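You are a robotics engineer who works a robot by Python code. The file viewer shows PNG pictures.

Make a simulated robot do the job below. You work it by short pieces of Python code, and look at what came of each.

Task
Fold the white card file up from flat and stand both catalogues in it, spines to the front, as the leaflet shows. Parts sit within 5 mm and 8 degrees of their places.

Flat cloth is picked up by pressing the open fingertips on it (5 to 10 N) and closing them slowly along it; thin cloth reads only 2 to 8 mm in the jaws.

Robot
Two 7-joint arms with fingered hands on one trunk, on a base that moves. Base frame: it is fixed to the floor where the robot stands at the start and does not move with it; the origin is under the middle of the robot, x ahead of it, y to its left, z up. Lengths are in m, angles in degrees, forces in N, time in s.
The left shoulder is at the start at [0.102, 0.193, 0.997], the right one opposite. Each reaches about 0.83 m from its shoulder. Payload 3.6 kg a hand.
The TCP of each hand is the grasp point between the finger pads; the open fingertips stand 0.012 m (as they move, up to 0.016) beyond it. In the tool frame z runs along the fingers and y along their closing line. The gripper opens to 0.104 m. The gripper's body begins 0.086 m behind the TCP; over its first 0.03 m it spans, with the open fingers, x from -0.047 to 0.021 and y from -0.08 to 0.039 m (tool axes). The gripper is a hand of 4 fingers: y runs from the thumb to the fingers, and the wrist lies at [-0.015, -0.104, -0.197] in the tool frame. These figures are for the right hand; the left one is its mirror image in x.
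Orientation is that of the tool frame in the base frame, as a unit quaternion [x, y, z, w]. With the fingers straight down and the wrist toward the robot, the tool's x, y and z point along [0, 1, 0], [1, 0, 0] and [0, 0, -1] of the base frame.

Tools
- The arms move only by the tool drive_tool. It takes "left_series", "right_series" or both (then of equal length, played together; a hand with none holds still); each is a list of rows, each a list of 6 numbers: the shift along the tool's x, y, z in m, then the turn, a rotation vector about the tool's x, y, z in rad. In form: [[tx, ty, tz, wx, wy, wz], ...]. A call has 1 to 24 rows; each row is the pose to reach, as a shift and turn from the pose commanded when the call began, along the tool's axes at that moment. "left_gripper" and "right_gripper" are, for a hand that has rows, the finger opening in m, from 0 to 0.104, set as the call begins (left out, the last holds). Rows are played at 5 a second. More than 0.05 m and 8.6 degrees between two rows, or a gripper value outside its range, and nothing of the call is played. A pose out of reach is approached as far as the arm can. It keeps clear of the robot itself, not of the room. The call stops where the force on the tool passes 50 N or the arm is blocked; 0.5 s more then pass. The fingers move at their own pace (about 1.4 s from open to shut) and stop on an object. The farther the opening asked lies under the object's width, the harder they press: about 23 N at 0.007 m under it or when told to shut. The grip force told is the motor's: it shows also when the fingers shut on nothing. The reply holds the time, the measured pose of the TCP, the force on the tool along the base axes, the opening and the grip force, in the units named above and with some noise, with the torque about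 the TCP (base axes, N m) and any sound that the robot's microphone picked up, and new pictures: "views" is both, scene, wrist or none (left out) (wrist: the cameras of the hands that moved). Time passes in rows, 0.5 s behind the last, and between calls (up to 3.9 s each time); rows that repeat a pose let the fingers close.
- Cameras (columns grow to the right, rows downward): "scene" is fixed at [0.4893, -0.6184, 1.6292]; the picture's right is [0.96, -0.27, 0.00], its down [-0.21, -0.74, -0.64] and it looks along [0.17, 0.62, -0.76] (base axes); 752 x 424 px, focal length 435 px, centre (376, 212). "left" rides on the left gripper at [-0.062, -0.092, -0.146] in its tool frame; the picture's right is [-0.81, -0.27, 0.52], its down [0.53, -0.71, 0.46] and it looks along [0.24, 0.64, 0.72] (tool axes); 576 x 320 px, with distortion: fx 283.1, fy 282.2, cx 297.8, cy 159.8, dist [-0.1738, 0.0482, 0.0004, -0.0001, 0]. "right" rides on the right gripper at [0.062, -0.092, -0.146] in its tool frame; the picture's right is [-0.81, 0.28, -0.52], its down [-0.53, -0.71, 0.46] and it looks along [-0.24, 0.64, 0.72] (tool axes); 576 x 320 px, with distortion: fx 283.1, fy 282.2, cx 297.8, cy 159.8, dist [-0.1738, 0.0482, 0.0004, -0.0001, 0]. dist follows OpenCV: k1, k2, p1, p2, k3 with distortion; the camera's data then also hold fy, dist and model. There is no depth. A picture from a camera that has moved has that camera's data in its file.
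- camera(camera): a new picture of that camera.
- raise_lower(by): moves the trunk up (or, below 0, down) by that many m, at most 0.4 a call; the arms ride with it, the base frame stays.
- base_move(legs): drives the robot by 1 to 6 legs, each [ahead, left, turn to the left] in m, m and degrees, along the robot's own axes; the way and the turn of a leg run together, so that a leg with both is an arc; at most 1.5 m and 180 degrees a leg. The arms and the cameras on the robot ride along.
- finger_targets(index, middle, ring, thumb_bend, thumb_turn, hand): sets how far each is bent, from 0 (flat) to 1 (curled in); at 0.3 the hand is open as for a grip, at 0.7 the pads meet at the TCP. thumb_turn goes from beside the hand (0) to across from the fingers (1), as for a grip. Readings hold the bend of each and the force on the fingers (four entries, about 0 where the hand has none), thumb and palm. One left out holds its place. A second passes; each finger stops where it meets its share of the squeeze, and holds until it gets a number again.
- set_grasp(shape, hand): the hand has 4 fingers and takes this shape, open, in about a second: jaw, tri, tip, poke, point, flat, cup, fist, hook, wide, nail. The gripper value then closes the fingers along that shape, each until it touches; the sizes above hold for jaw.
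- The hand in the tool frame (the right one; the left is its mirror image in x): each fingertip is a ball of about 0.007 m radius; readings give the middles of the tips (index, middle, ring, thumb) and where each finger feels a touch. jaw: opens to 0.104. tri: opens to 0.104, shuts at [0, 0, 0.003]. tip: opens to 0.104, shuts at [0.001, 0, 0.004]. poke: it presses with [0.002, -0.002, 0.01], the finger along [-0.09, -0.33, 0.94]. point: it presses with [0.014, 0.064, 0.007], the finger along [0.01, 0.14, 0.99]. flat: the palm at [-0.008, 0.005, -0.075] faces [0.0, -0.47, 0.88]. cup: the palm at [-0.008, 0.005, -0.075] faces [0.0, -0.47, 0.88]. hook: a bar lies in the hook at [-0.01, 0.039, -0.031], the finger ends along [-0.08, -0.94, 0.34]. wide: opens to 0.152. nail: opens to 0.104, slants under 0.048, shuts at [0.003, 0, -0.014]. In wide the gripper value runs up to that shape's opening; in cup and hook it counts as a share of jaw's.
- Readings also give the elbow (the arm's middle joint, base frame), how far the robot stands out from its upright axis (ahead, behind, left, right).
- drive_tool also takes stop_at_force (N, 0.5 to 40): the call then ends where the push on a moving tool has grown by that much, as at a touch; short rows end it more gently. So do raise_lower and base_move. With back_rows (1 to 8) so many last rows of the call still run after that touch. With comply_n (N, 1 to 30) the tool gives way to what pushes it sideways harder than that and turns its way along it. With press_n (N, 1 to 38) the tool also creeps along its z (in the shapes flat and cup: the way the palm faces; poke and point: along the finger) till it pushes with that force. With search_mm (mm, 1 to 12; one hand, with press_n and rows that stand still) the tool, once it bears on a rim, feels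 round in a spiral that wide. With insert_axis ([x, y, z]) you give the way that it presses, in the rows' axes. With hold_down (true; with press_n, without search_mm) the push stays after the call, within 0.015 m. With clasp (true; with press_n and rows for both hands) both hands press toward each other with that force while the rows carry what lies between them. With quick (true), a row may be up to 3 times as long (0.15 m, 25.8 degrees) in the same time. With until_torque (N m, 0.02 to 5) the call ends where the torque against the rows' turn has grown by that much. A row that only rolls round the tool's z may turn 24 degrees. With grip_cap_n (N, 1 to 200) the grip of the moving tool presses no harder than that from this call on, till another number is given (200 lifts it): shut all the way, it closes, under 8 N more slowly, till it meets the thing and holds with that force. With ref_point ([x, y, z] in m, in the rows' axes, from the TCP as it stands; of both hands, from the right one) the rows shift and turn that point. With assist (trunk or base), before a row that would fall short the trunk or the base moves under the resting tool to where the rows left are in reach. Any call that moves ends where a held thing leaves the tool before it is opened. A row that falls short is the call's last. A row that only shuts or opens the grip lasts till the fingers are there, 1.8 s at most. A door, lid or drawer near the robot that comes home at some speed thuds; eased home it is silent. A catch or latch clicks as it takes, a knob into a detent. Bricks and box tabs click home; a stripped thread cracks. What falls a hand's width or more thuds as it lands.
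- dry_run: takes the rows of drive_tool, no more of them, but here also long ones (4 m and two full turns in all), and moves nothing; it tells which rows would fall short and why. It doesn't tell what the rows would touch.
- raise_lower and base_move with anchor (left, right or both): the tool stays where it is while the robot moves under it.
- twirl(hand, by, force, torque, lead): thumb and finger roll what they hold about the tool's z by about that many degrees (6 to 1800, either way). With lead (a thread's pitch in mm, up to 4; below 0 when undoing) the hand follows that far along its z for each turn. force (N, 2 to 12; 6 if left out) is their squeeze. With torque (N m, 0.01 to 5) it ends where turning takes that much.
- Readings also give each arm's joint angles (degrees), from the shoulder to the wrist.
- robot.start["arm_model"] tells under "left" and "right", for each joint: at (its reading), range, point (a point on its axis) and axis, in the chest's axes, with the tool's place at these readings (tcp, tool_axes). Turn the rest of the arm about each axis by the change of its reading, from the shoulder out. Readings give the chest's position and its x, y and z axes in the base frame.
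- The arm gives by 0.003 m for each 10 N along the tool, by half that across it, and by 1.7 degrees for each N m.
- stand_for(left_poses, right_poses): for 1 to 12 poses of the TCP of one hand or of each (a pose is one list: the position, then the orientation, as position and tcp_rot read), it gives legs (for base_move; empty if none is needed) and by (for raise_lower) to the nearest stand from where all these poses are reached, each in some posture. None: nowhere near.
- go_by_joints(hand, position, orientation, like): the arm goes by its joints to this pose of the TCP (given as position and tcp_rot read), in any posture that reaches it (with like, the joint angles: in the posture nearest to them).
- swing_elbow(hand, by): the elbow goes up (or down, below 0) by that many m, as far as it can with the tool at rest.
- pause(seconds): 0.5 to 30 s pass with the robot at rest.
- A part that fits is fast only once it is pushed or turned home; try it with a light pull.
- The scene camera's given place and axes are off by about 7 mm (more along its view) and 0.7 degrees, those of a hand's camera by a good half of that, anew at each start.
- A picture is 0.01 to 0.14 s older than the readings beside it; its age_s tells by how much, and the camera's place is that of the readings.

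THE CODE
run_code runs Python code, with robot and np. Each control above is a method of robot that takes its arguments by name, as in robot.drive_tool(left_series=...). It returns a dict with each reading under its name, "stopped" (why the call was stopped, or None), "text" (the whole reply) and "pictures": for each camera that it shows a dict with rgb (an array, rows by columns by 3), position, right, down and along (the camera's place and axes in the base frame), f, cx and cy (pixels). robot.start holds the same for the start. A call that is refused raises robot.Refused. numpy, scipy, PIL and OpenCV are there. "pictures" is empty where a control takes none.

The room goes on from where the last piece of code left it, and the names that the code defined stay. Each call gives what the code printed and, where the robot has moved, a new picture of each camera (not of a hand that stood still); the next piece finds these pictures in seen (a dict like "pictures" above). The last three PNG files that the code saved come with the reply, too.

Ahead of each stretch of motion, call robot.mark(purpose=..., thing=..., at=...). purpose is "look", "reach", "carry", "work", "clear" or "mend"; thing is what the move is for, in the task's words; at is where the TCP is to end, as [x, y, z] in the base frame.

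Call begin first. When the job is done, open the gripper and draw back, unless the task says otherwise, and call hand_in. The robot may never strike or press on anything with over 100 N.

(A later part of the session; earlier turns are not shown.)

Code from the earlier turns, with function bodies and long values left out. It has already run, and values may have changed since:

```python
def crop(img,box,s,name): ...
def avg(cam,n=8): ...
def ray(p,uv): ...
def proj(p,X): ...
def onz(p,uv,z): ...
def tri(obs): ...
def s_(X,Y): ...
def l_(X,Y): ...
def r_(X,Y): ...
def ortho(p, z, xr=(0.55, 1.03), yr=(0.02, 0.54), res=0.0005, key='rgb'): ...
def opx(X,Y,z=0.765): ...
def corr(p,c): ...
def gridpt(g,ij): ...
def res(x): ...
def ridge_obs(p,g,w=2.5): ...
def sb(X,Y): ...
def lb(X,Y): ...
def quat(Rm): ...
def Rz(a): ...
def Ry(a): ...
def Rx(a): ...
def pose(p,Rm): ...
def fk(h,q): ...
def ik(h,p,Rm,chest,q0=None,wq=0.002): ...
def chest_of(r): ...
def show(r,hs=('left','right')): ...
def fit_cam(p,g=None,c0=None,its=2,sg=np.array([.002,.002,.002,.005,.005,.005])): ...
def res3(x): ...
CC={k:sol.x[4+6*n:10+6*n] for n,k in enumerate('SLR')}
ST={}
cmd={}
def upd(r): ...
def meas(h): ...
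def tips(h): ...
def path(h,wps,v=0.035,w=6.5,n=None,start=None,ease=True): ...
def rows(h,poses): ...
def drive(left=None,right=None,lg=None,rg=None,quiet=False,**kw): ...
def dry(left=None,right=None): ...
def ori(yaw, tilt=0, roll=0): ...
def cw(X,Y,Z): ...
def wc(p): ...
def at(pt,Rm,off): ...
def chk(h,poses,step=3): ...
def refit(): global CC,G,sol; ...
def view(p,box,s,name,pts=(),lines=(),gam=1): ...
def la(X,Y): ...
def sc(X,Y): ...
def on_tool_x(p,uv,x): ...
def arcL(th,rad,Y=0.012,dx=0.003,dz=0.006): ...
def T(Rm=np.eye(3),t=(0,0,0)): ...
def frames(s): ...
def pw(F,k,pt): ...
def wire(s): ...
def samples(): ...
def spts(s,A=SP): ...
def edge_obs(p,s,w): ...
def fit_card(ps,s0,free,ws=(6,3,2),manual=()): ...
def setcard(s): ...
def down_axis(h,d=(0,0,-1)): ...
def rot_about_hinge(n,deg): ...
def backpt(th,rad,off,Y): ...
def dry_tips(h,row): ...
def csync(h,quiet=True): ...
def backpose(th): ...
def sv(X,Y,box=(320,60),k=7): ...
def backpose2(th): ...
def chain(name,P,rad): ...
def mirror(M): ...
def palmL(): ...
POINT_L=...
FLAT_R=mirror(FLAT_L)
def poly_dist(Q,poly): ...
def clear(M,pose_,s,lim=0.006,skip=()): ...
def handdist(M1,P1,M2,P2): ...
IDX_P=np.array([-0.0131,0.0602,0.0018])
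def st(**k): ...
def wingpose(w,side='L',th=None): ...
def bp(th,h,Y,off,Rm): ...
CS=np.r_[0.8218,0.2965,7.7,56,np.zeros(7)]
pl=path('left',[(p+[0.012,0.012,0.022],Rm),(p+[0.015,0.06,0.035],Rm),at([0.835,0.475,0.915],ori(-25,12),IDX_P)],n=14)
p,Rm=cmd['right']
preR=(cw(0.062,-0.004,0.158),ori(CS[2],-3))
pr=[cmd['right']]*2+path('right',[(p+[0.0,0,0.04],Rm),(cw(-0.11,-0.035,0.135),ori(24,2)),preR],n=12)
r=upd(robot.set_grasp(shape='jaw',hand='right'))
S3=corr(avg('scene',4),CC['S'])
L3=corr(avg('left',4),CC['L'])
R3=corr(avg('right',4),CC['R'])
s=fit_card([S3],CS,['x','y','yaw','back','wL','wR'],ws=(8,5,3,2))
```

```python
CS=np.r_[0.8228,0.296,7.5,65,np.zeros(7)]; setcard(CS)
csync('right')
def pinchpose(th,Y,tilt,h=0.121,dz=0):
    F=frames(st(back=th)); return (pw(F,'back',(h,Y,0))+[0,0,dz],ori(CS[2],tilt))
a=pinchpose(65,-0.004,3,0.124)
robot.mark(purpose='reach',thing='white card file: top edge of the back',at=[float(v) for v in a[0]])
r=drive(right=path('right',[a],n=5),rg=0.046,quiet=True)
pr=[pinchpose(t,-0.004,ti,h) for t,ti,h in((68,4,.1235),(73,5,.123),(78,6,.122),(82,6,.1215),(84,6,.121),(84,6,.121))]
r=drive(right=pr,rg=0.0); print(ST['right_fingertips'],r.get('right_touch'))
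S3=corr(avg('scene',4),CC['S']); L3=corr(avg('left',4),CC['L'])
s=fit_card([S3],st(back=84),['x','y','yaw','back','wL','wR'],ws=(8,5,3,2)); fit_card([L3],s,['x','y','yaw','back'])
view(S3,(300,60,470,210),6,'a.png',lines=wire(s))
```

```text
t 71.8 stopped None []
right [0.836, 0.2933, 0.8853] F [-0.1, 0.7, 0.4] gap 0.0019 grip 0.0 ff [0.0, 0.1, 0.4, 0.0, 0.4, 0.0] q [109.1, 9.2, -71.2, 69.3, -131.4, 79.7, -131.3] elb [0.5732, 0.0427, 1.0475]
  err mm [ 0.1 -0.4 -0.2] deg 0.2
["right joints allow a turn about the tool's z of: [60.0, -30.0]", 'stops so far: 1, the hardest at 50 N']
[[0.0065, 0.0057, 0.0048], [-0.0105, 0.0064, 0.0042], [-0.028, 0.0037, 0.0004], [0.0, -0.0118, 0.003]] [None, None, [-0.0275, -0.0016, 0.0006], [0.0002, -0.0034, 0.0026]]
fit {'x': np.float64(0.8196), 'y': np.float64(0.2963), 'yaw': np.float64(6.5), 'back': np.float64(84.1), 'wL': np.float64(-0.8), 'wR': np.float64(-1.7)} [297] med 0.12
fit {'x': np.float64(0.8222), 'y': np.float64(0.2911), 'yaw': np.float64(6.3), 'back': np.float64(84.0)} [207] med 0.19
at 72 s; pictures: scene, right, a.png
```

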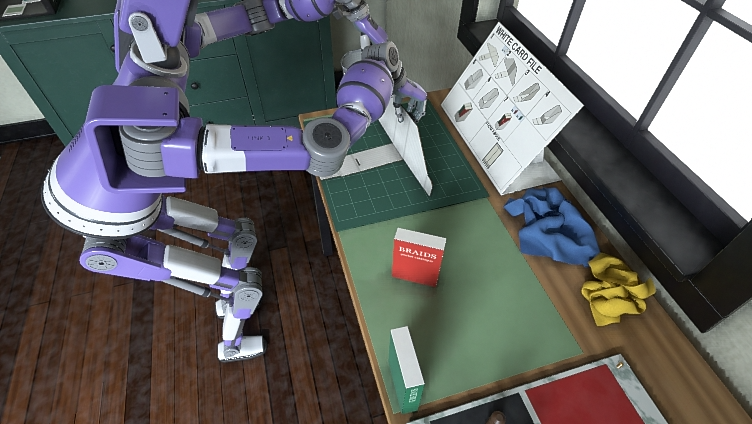

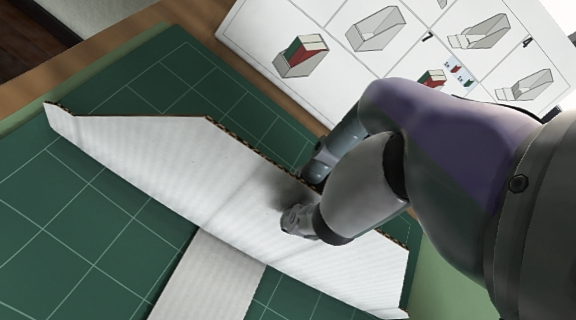

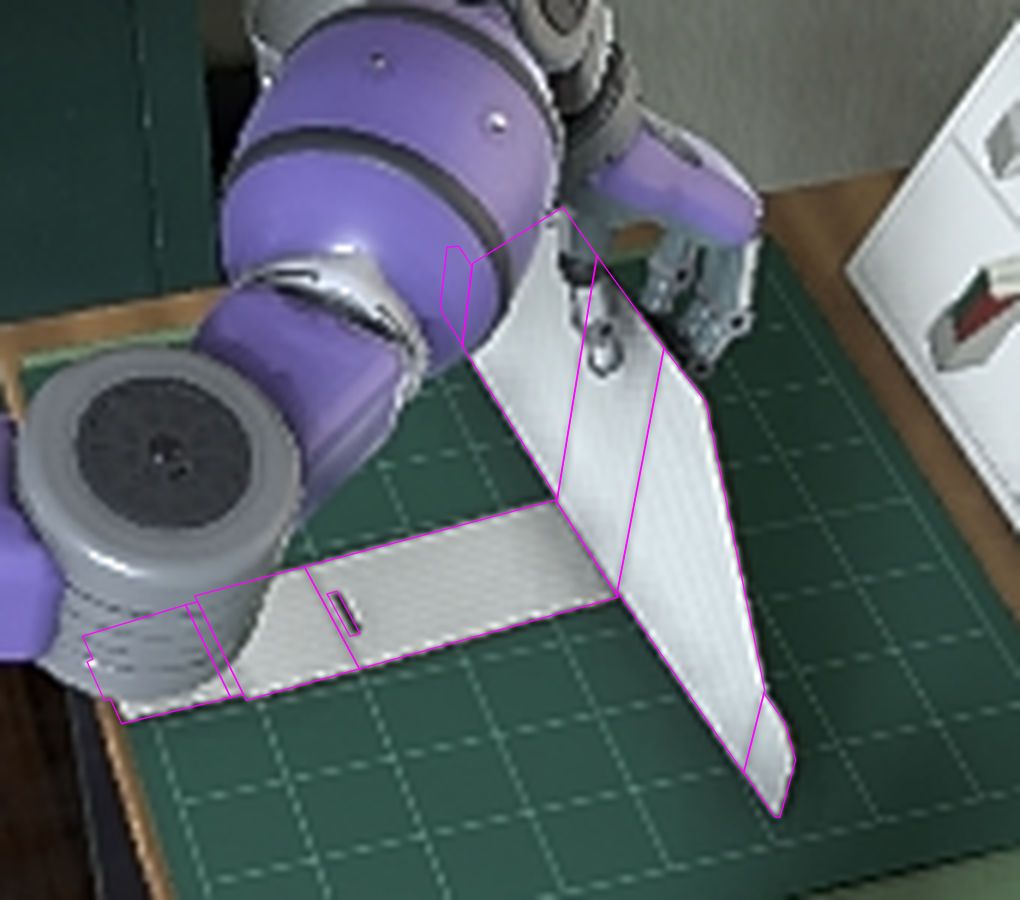

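```python
CS=np.r_[0.8206,0.2948,6.5,84,np.zeros(7)]; setcard(CS)
p,Rm=cmd['right']
def carry_pose(P_,s_from,x,y,yaw,dz=0):
    Q=Rz(yaw-s_from[2]); o=np.array([s_from[0],s_from[1],0]); return (Q@(P_[0]-o)+[x,y,dz],Q@P_[1])
mid=carry_pose(cmd['right'],CS,0.803,0.293,3.2,0.002); end=carry_pose(cmd['right'],CS,0.785,0.29,0.0,0.0)
robot.mark(purpose='carry',thing='white card file: front flap over the table edge',at=[float(v) for v in end[0]])
r=drive(right=[cmd['right']]*2+path('right',[mid,end],n=5)); print(ST['right_fingertips'],r.get('right_touch'))
S3=corr(avg('scene',4),CC['S']); L3=corr(avg('left',4),CC['L'])
s=fit_card([S3],st(x=0.785,y=0.29,yaw=0),['x','y','yaw','back','wL','wR'],ws=(8,5,3,2)); s2=fit_card([L3],s,['x','y','yaw','back'])
view(S3,(300,60,470,210),6,'a.png',lines=wire(s)); view(L3,(150,0,576,320),3,'b.png',lines=wire(s))
```

```text
t 73.7 stopped None []
right [0.7999, 0.2882, 0.885] F [0.8, 1.0, 0.3] gap 0.0 grip 22.9 ff [14.1, 5.7, 1.1, 0.1, 20.8, 0.0] q [107.6, 12.8, -71.9, 81.2, -133.9, 87.1, -118.8] elb [0.5697, 0.0256, 1.0391]
  err mm [-0.1  1.  -0.5] deg 0.2
["right joints allow a turn about the tool's z of: [70.0, -40.0]", 'stops so far: 1, the hardest at 50 N']
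[[0.0053, 0.0053, 0.006], [-0.0083, 0.0041, 0.0034], [-0.0269, 0.0017, -0.0009], [0.0009, -0.008, 0.0016]] [[0.0048, 0.0006, 0.0043], [-0.009, -0.002, 0.0034], [-0.0251, -0.0038, -0.0009], [0.0, -0.0033, 0.0028]]
fit {'x': np.float64(0.7751), 'y': np.float64(0.2947), 'yaw': np.float64(-6.5), 'back': np.float64(78.3), 'wL': np.float64(-1.2), 'wR': np.float64(-0.5)} [261] med 0.17
fit {'x': np.float64(0.7768), 'y': np.float64(0.2875), 'yaw': np.float64(-6.4), 'back': np.float64(77.5)} [196] med 0.26
at 74 s; pictures: scene, right, a.png, b.png
```

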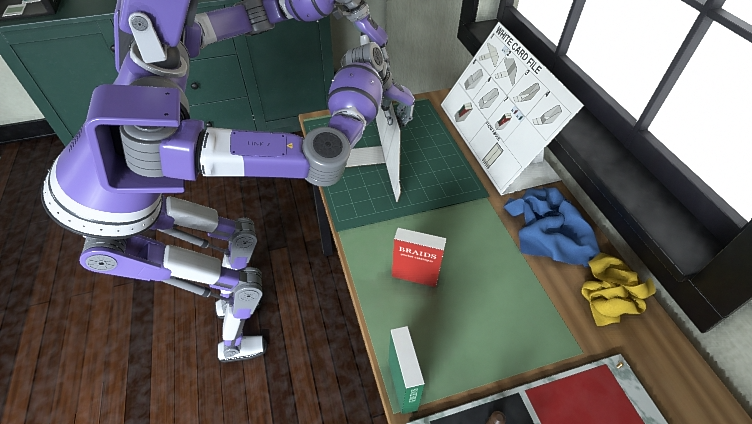

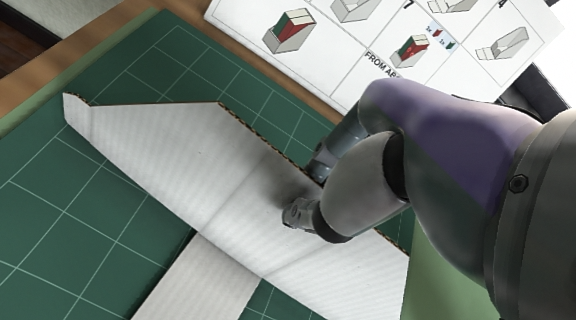

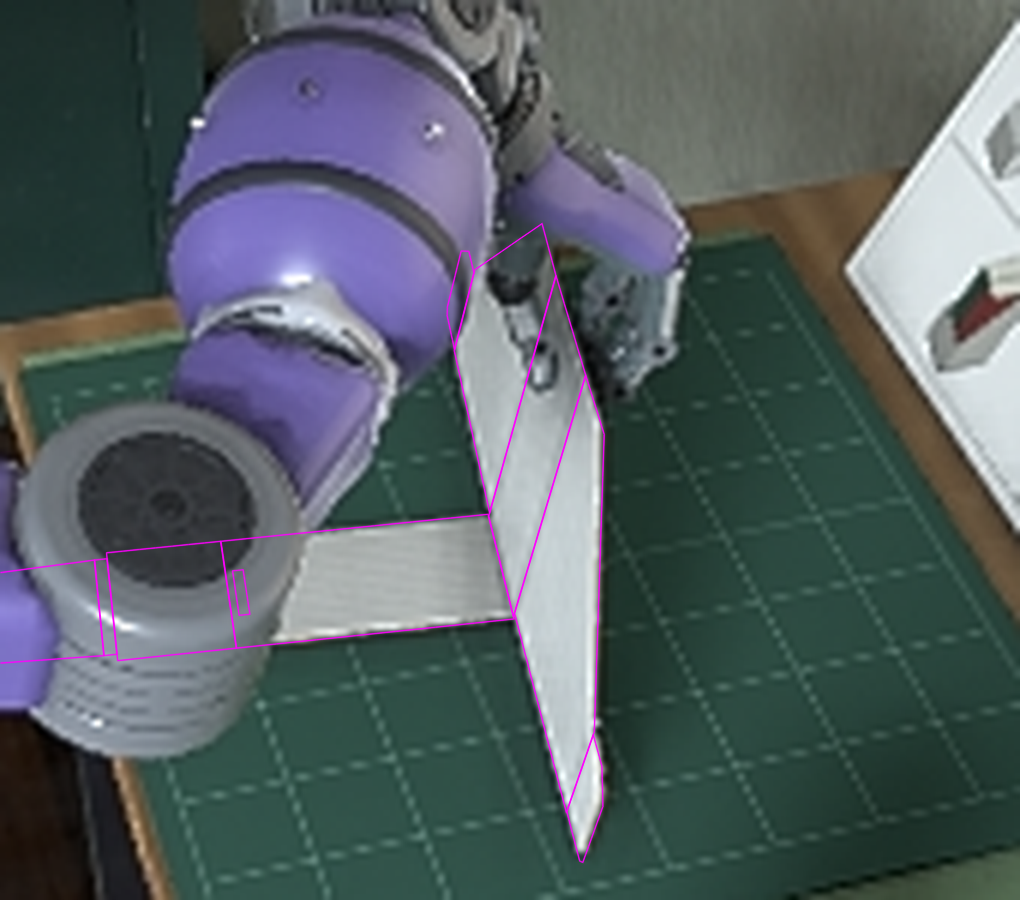

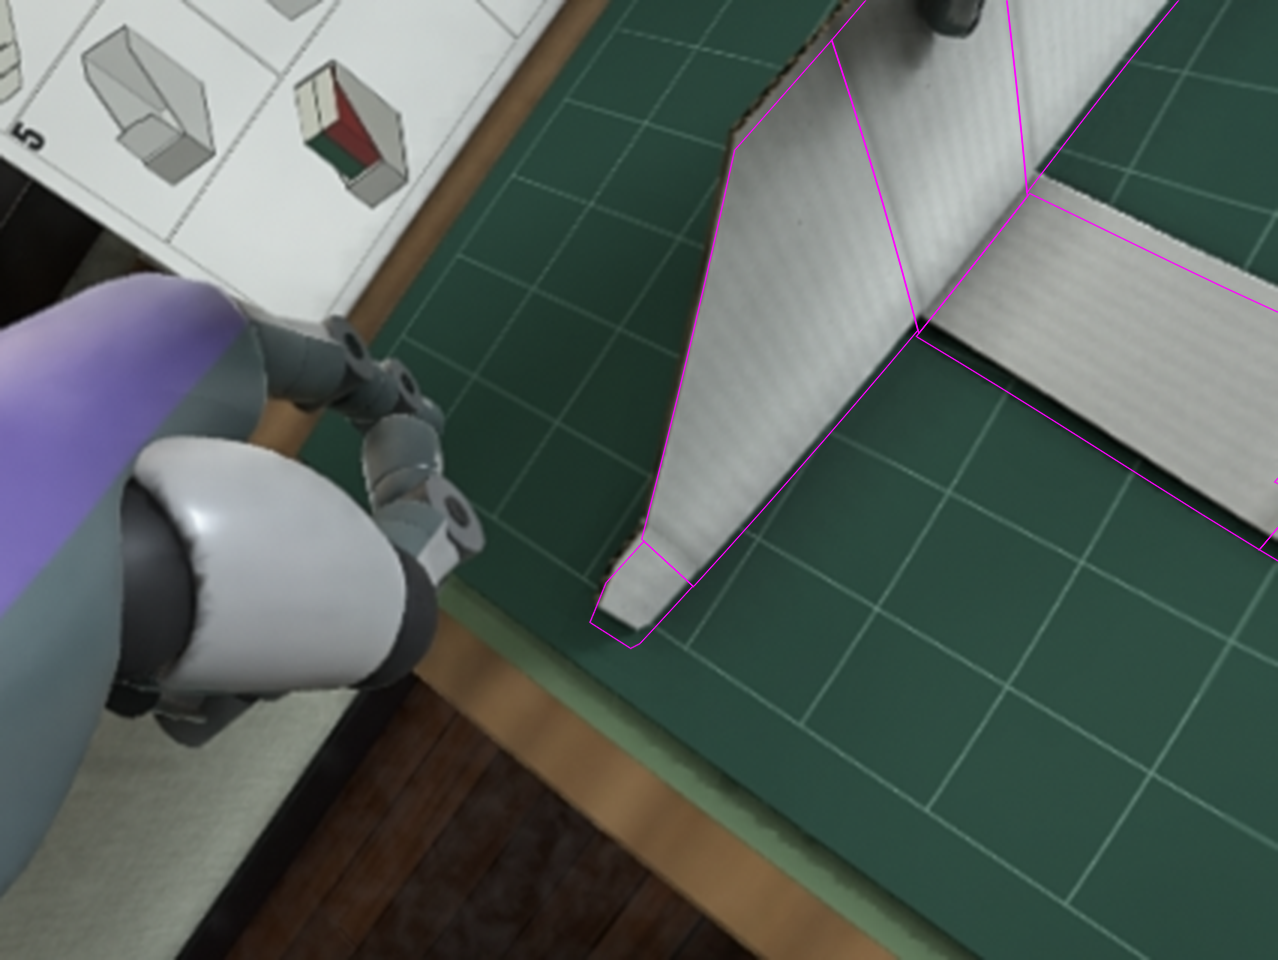

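```python
CS=np.r_[0.7765,0.2905,-6.5,78,np.zeros(7)]; setcard(CS)
p,Rm=cmd['right']; hinge=cw(0,0,0.003)
Q=Rz(3.0)@Ry(-6)@Rz(6.5); new_h=np.array([0.783,0.29,hinge[2]])
end=(Q@(p-hinge)+new_h,Q@Rm); print(end[0],p)
robot.mark(purpose='carry',thing='white card file: square it and hold it down',at=[float(v) for v in end[0]])
CS=np.r_[0.783,0.29,3,84,np.zeros(7)]; setcard(CS)
def wingpose(w,side='L',th=84):
    sg=1 if side=='L' else -1
    s=st(**{'back':th,'w'+side:w}); F=frames(s)
    h=np.interp(w,[0,45,90,130],[0.048,0.047,0.044,0.040]); off=np.interp(w,[0,30,60,90],[0.010,0.0095,0.009,0.008])
    c=pw(F,'w'+side,(h,sg*0.117,-off))
    Rm=ori(sg*np.interp(w,[0,60,100,150],[-22,-45,-55,-45])+CS[2],np.interp(w,[0,60,110,150],[10,6,-8,-15]))
    return at(c,Rm,IDX_P*[sg,1,1]),s
P0,_=wingpose(0); P0=(P0[0]+[0.010,0.003,0],P0[1])
pl=path('left',[(P0[0]+[0.012,0.008,0.04],P0[1])],n=5)
r=drive(pl,path('right',[end],n=5),quiet=True)
r=drive(right=[cmd['right']]*4,press_n=9,hold_down=True,insert_axis=down_axis('right')); print(ST['right_fingertips'])
S3=corr(avg('scene',4),CC['S']); L3=corr(avg('left',4),CC['L']); R3=corr(avg('right',4),CC['R'])
s=fit_card([S3],CS,['x','y','yaw','back','wL','wR'],ws=(8,5,3,2)); s2=fit_card([L3],s,['x','y','yaw','back']); s2=fit_card([R3],s,['x','y','yaw','back'])
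view(S3,(300,60,470,210),6,'a.png',lines=wire(s)); view(L3,(150,0,576,320),3,'b.png',lines=wire(s))
```

```text
[0.79430345 0.28994205 0.88731798] [0.80003753 0.28716459 0.88548116]
t 76.1 stopped None []
right [0.7972, 0.2914, 0.8832] F [2.4, -2.2, 9.1] gap 0.0 grip 23.1 ff [16.6, 6.2, 1.1, 0.0, 23.9, 0.0] q [106.4, 16.8, -73.7, 88.7, -137.1, 80.8, -122.9] elb [0.5631, 0.0047, 1.0344]
  err mm [ 2.9  1.5 -4.1] deg 0.4
["right joints allow a turn about the tool's z of: [90.0, -40.0]", 'stops so far: 1, the hardest at 50 N']
[[0.0056, 0.0041, 0.0039], [-0.0106, 0.0038, 0.0025], [-0.0266, 0.0034, -0.0007], [0.0009, -0.008, 0.0016]]
fit {'x': np.float64(0.7766), 'y': np.float64(0.2929), 'yaw': np.float64(4.8), 'back': np.float64(81.1), 'wL': np.float64(-0.6), 'wR': np.float64(-1.4)} [235] med 0.13
fit {'x': np.float64(0.7788), 'y': np.float64(0.2898), 'yaw': np.float64(4.8), 'back': np.float64(81.2)} [160] med 0.16
fit {'x': np.float64(0.7776), 'y': np.float64(0.2903), 'yaw': np.float64(4.7), 'back': np.float64(81.0)} [209] med 0.17
at 76 s; pictures: scene, right, left, a.png, b.png
```

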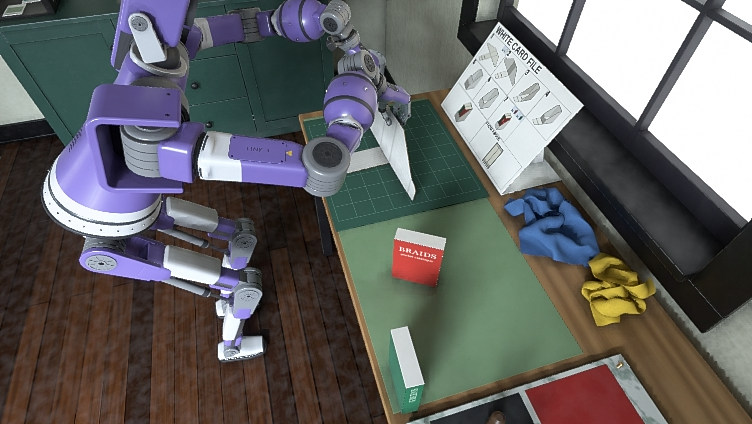

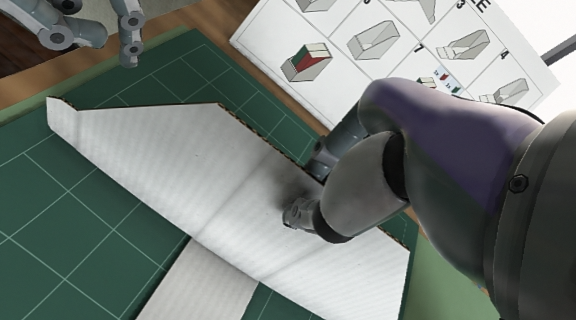

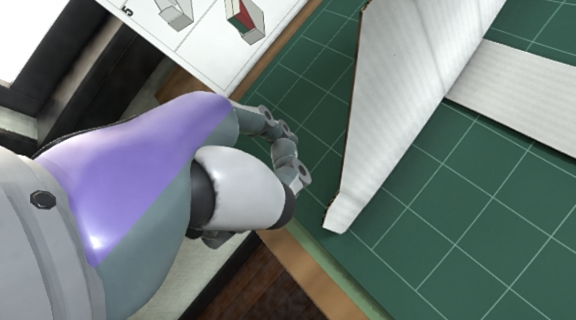

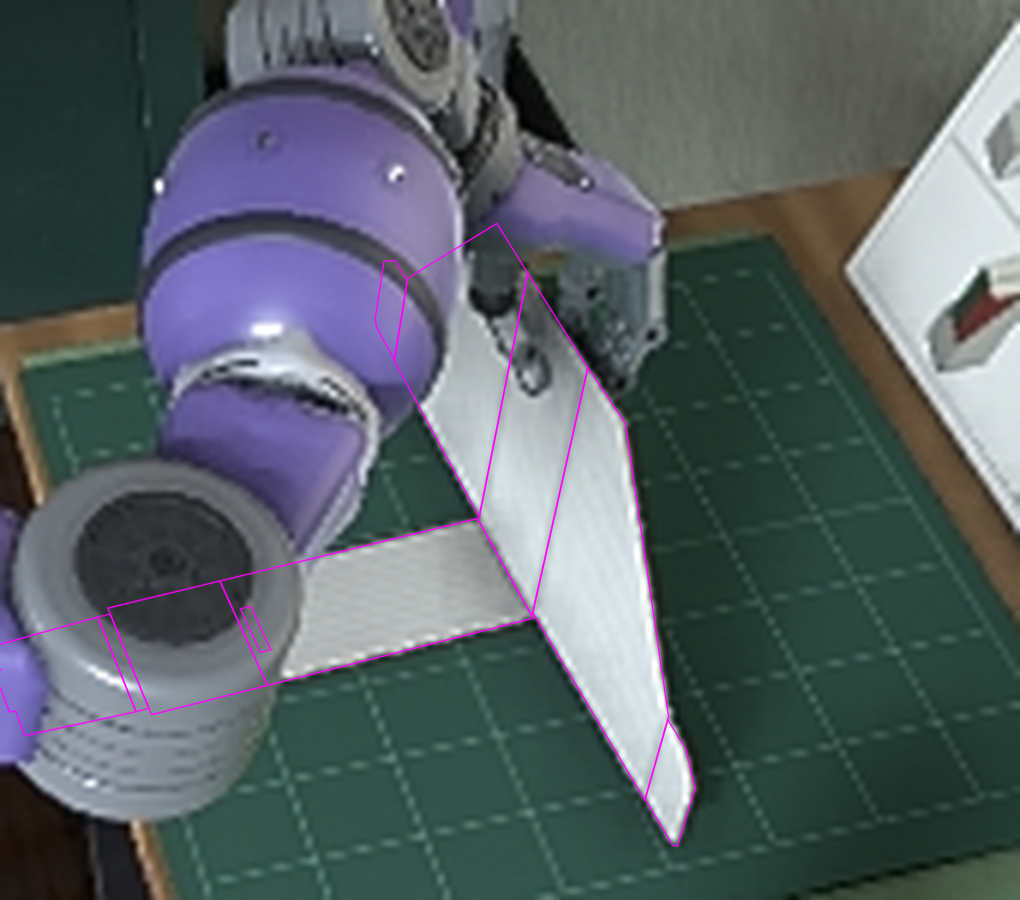

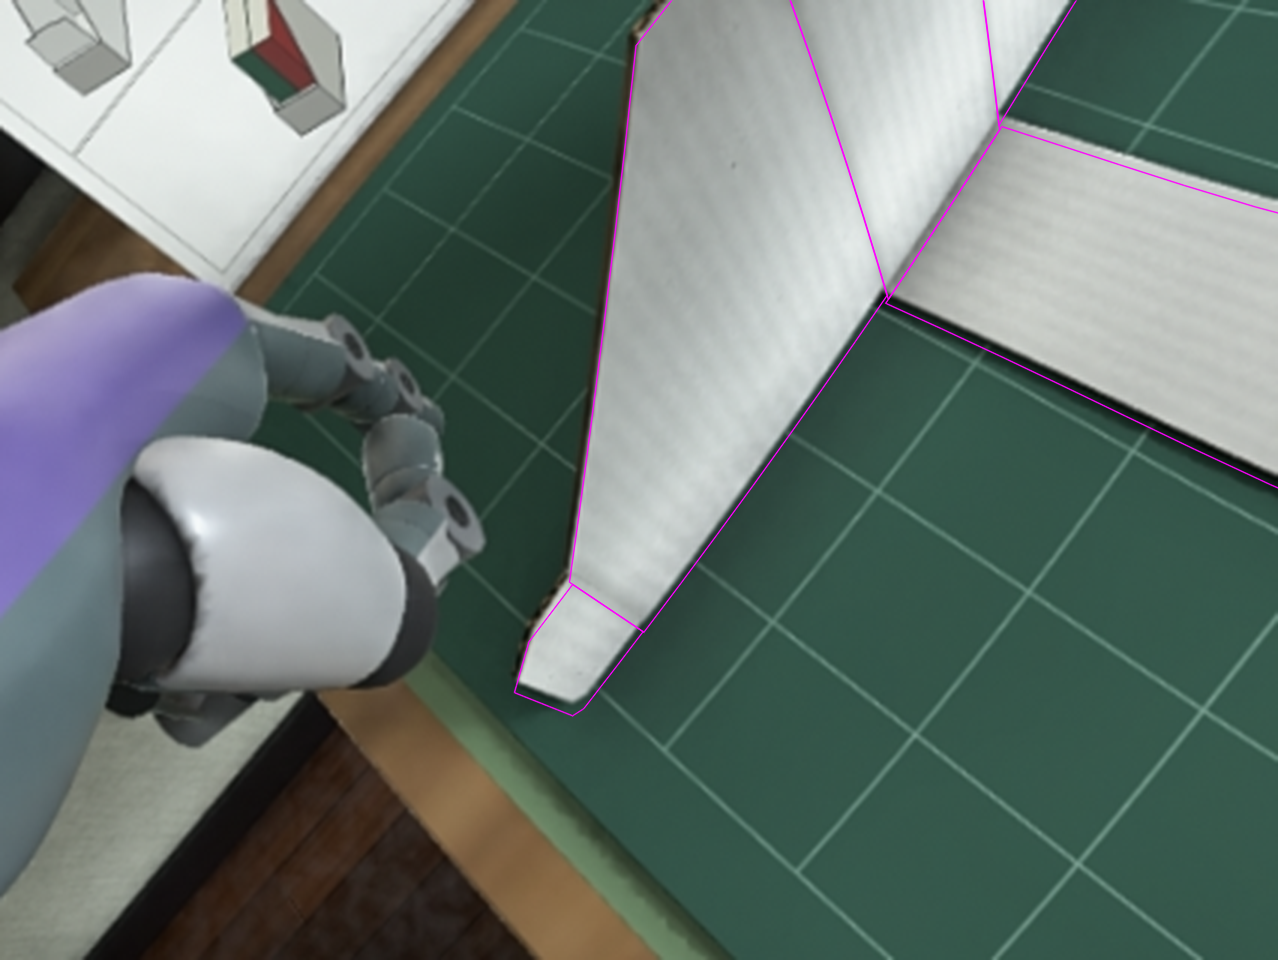

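```python
CS=np.r_[0.7778,0.2907,4.75,81,np.zeros(7)]; setcard(CS)
BIG_L=[('cam',np.array([-.062,-.092,-.146]),.028),('base',np.array([.012,-.07,-.15]),.04),('wrist',np.array([.015,-.104,-.197]),.06)]
BIG_R=mirror(BIG_L)
def jawL(g):
    y=g/2+0.007; a=np.radians(np.interp(g,[0,0.05,0.104],[48,25,0])); out=palmL()
    for nm,x,z,mcp in(('idx',-.006,.0035,(-.008,.033,-.06)),('mid',.011,.004,(.011,.038,-.058)),('ring',.028,0,(.029,.031,-.061))):
        tip=np.array([x,y,z]); dip=tip+0.017*np.array([0,np.sin(a),-np.cos(a)]); m=np.array(mcp); d=dip-m; Ln=np.linalg.norm(d[1:]); hh=np.sqrt(max(0.029**2-(Ln/2)**2,0))
        pip=(m+dip)/2+hh*np.array([0,d[2],-d[1]])/Ln
        out+=chain(nm,[m,pip,dip,tip],[.008,.008,.0075,.007])
    b=np.radians(np.interp(g,[0,0.104],[40,10])); tip=np.array([0,-y,.002]); ip=tip+0.024*np.array([0,-np.sin(b),-np.cos(b)])
    mcp=np.array([0,np.interp(g,[0,.104],[-.028,-.055]),np.interp(g,[0,.104],[-.048,-.052])])
    return out+chain('th',[(-.002,-.032,-.092),mcp,ip,tip],[.018,.012,.008,.007])
def jawR(g): return mirror(jawL(g))
def fore(h,P_,q0):
    q,e,pp=ik(h,*P_,chest_of(ST),q0); return q,e,[(pp[3]+(pp[5]-pp[3])*t,r_) for t,r_ in((0,.07),(.3,.06),(.55,.085),(.75,.075),(1,.06))]
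def W_(M,P_): return [(P_[0]+P_[1]@m[1],m[2]) for m in M]
def dmin(A,B): return round(min(np.linalg.norm(a-b)-ra-rb for a,ra in A for b,rb in B)*1000)
PR=meas('right'); _,_,fR=fore('right',PR,ST['right_joint angles']); q=ST['left_joint angles']
for w in(0,15,30,45,60,75,90,105,120,135,150,160):
    P_,s_w=wingpose(w,th=81); q,e,fL=fore('left',P_,q)
    print(w,clear(POINT_L,P_,s_w,0.004),'| R',clear(jawR(0),PR,s_w,0.012,skip=('back','wR')),handdist(POINT_L+BIG_L,P_,jawR(0)+BIG_R,PR),dmin(fL+W_(BIG_L,P_),fR+W_(BIG_R,PR)),np.round(q),round(e,1))
dry(left=[wingpose(w,th=81)[0] for w in range(0,161,10)])
```

```text
0 {'idx1-wL': -1.5, 'idx2-wL': -0.2} | R {} 62 62 [ 84.  52. -53. 105.  58. -76.  27.] 0.0
15 {'idx1-wL': -1.5, 'idx2-wL': -0.5} | R {} 85 85 [ 82.  57. -52. 111.  61. -73.  23.] 0.0
30 {'idx1-wL': -1.2, 'idx2-wL': -0.6} | R {} 105 105 [ 80.  60. -52. 117.  63. -71.  20.] 0.0
45 {'idx1-wL': -0.6, 'idx2-wL': -0.4} | R {} 109 109 [ 79.  62. -52. 121.  64. -69.  18.] 0.0
60 {'idx2-wL': -0.0, 'idx1-wL': 0.2} | R {} 101 101 [ 79.  61. -53. 124.  65. -69.  15.] 0.0
75 {'idx2-wL': 0.5, 'idx1-wL': 1.7} | R {} 98 98 [ 76.  61. -53. 127.  62. -64.  15.] 0.0
90 {'idx2-wL': 0.0, 'idx1-wL': 3.6} | R {} 90 90 [ 75.  58. -54. 128.  59. -60.  14.] 0.0
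105 {'idx2-wL': 0.0} | R {} 81 81 [ 73.  55. -55. 127.  54. -57.  14.] 0.0
120 {'idx2-wL': 0.0} | R {'th1-wL': 9.6} 73 73 [ 72.  49. -56. 126.  45. -57.  22.] 0.0
135 {'idx2-wL': 0.0} | R {'th1-wL': -1.1, 'th2-wL': 2.2} 61 61 [ 71.  44. -57. 124.  37. -57.  26.] 0.0
150 {'idx2-wL': 0.0} | R {'th2-wL': -8.1, 'th1-wL': -7.3} 43 49 [ 70.  38. -57. 119.  31. -56.  29.] 0.0
160 {'idx2-wL': 0.0} | R {'th2-wL': -7.9, 'th1-wL': 0.9, 'idx2-wL': 9.7} 28 33 [ 72.  36. -58. 115.  32. -55.  27.] 0.0
every row is in reach
left fingertips at the last pose, as now bent (base frame): [[0.743, 0.215, 0.814], [0.697, 0.287, 0.852], [0.703, 0.301, 0.856], [0.713, 0.237, 0.832]]
at 76 s; pictures: scene
```

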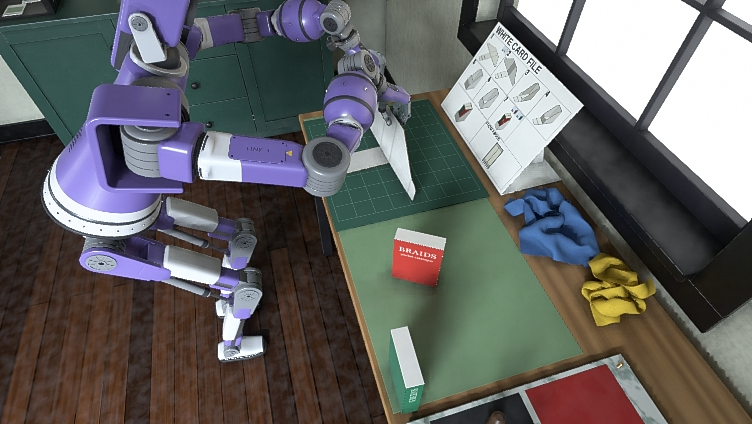

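```python
P0,_=wingpose(0,th=81)
pl=path('left',[(P0[0]+[0.008,0.002,0.002],P0[1])],n=3,ease=False)+[wingpose(w,th=81)[0] for w in(1,6,14,23,32,41,50,59,68,77,86,94,100)]
for P_ in pl[:3]: print(clear(POINT_L,P_,CS))
robot.mark(purpose='work',thing='white card file: fold the left side',at=[float(v) for v in pl[-1][0]])
r=drive(left=pl+[pl[-1]]*2); show(r,['right']); print(r.get('left_touch'),np.round(wc(tips('left'))[0],4))
S3=corr(avg('scene',4),CC['S']); L3=corr(avg('left',4),CC['L']); R3=corr(avg('right',4),CC['R'])
s=fit_card([S3,L3,R3],st(wL=100),['x','y','yaw','back','wL'],ws=(8,5,3,2))
view(R3,(0,0,576,320),2.5,'a.png',lines=wire(s)); view(L3,(150,0,576,320),3,'b.png',lines=wire(s))
```

```text
{}
{}
{}
t 80.2 stopped None []
left [0.6375, 0.3599, 0.8211] F [0.0, 1.0, 0.2] gap 0.0959 grip 0.0 ff [0.6, 0.0, 0.0, 0.1, 0.0, 0.1] q [73.7, 56.0, -54.2, 126.8, 57.6, -57.8, 12.0] elb [0.4084, 0.6996, 0.9724]
  err mm [-1.8 -0.7 -1.1] deg 0.3
["left joints allow a turn about the tool's z of: [120.0, -80.0]", 'stops so far: 1, the hardest at 50 N']
t 80.2 stopped None []
right [0.7969, 0.2916, 0.883] F [1.7, -0.4, 9.5] gap 0.0 grip 23.4 ff [14.8, 6.4, 3.0, 0.1, 24.0, 0.0] q [106.3, 16.8, -73.8, 88.7, -137.1, 80.5, -123.0] elb [0.5637, 0.0064, 1.0308]
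[[-0.019, 0.0686, 0.0003], None, None, None] [-0.1098  0.0213  0.0625]
fit {'x': np.float64(0.777), 'y': np.float64(0.293), 'yaw': np.float64(8.2), 'back': np.float64(81.6), 'wL': np.float64(100.2)} [173, 144, 199] med 0.33
at 80 s; pictures: scene, left, a.png, b.png
```

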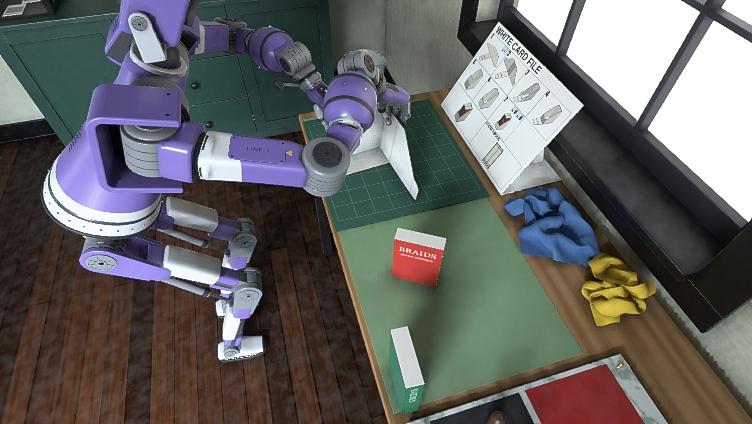

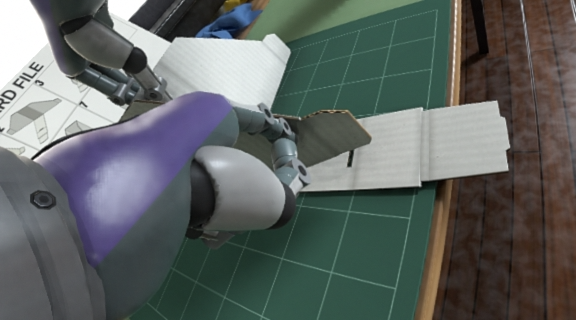

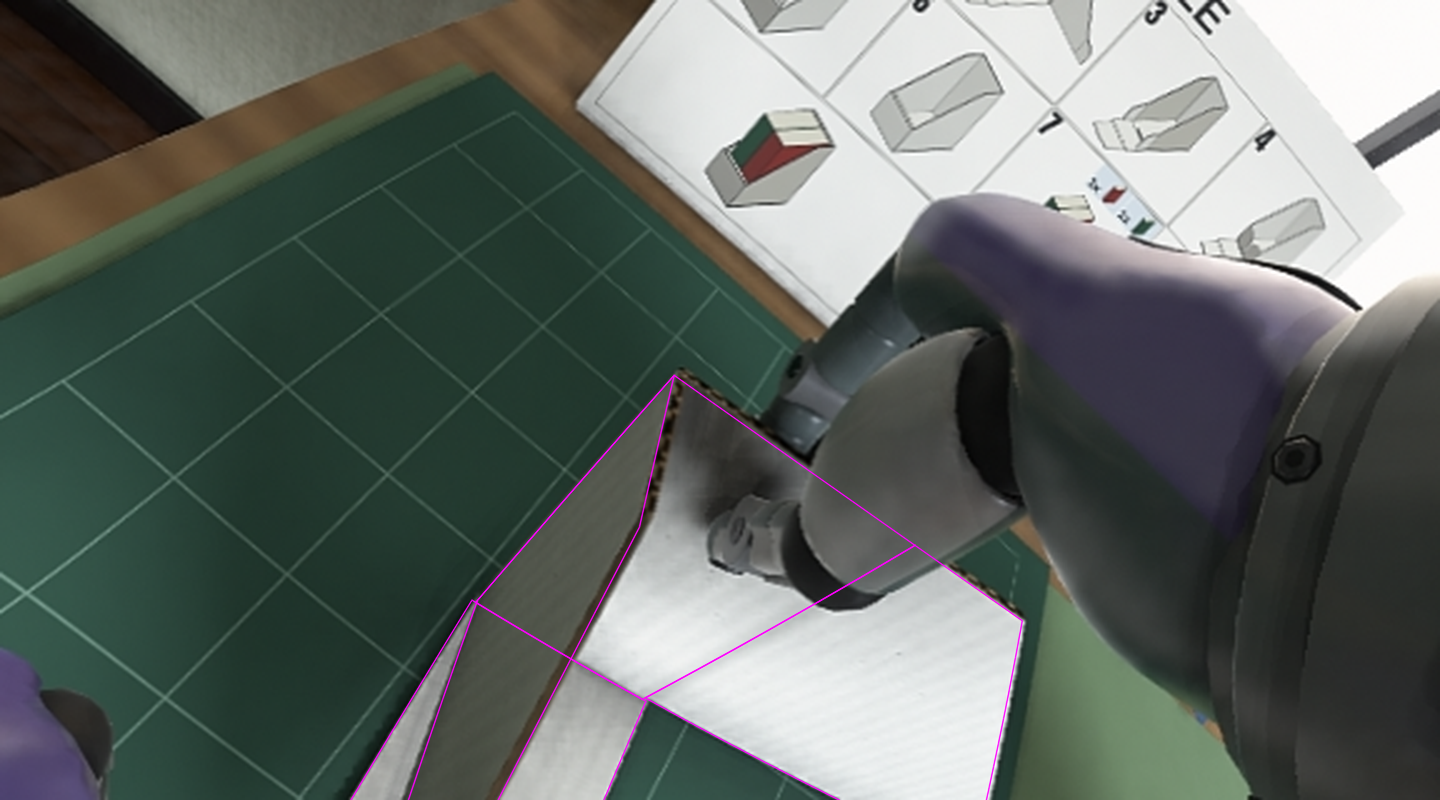

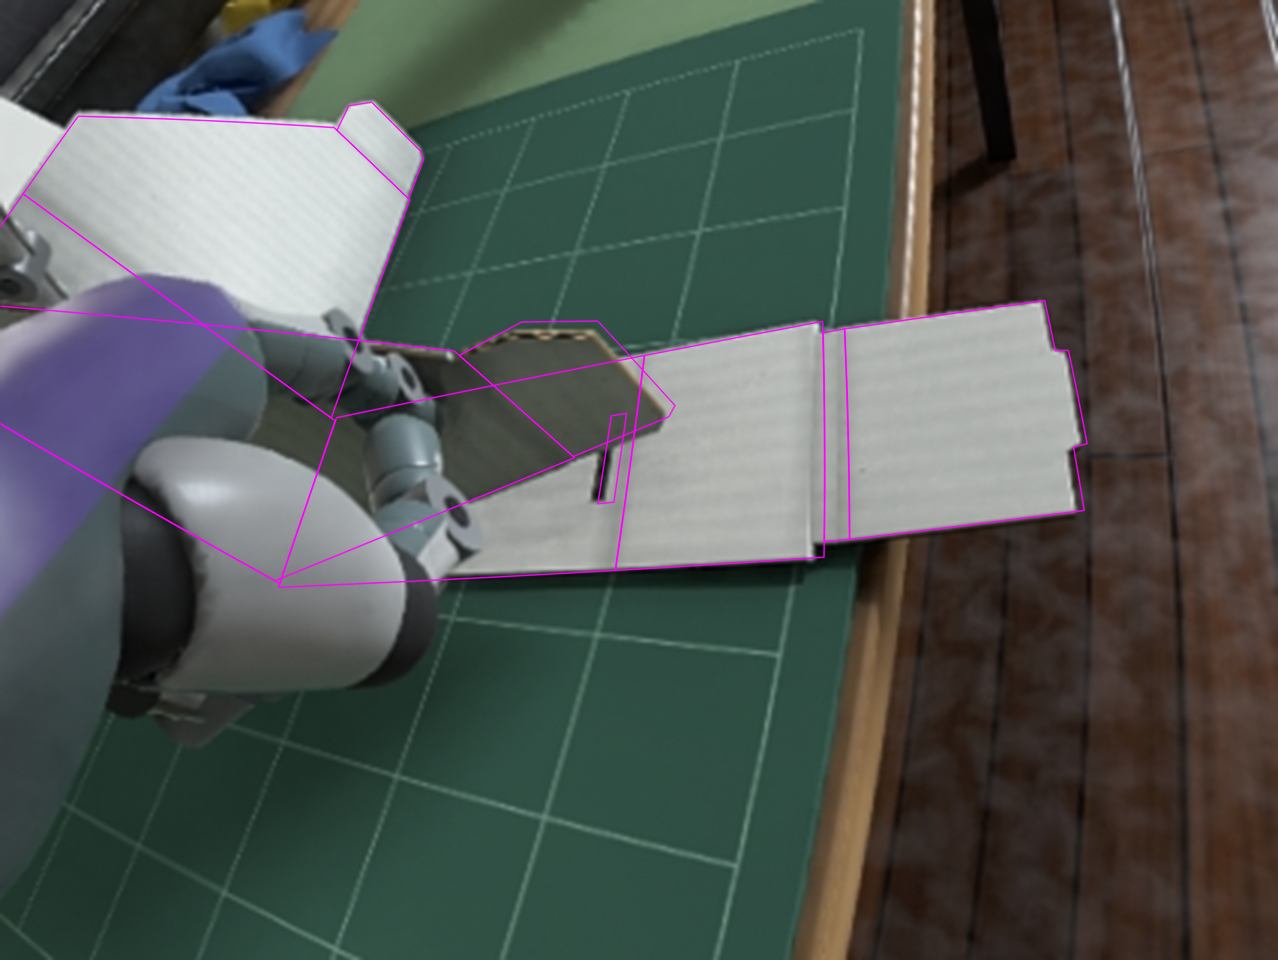

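```python
CS=np.r_[0.7775,0.2925,8.2,81.5,np.zeros(7)]; setcard(CS)
def wp2(w):
    P_,s_=wingpose(w,th=81.5); return P_
pl=[wp2(w) for w in np.arange(102,134,2.5)]
print(np.round(pl[0][0]-cmd['left'][0],4))
robot.mark(purpose='work',thing='white card file: crease the left side',at=[float(v) for v in pl[-1][0]])
r=drive(left=pl,stop_at_force=3); show(r,['right'])
for i in range(3):
    r=upd(robot.pause(seconds=2)); print(r['time_s'],r['left_finger forces'],r['left_ft_force'],r['right_finger forces'])
S3=corr(avg('scene',4),CC['S']); L3=corr(avg('left',4),CC['L']); R3=corr(avg('right',4),CC['R'])
s=fit_card([S3,L3,R3],st(wL=130),['x','y','yaw','back','wL'],ws=(8,5,3,2))
view(R3,(0,0,576,320),2.5,'a.png',lines=wire(s)); view(L3,(150,0,576,320),3,'b.png',lines=wire(s))
```

```text
[-0.0041 -0.0109 -0.0018]
t 84.3 stopped None []
left [0.6597, 0.294, 0.8082] F [-1.1, 1.1, -0.2] gap 0.0959 grip 0.0 ff [0.7, 0.1, 0.0, 0.1, 0.1, 0.0] q [69.6, 42.9, -56.3, 125.1, 34.1, -60.3, 29.3] elb [0.4263, 0.6496, 0.9267]
  err mm [-1.7  0.5  0.5] deg 0.3
["left joints allow a turn about the tool's z of: [110.0, -100.0]", 'stops so far: 1, the hardest at 50 N']
t 84.3 stopped None []
right [0.7968, 0.2916, 0.883] F [1.0, -0.5, 9.5] gap 0.0 grip 22.8 ff [15.3, 5.6, 2.9, 0.1, 23.6, 0.0] q [106.3, 16.8, -73.9, 88.7, -137.2, 80.5, -122.9] elb [0.5654, 0.0039, 1.0348]
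86.3 [0.7, 0.0, 0.1, 0.0, 0.0, 0.0] [-1.3, 0.3, -1.2] [15.5, 5.4, 3.3, 0.1, 23.7, 0.0]
88.3 [0.6, 0.0, 0.1, 0.0, 0.0, 0.0] [-1.3, -0.2, -0.3] [15.1, 5.9, 3.3, 0.0, 24.2, 0.0]
90.3 [0.8, 0.0, 0.1, 0.1, 0.1, 0.0] [-0.2, -0.1, 0.0] [15.5, 5.4, 3.2, 0.1, 24.0, 0.0]
fit {'x': np.float64(0.7753), 'y': np.float64(0.2928), 'yaw': np.float64(8.5), 'back': np.float64(80.8), 'wL': np.float64(134.7)} [232, 171, 150] med 0.44
at 90 s; pictures: scene, left, a.png, b.png
```

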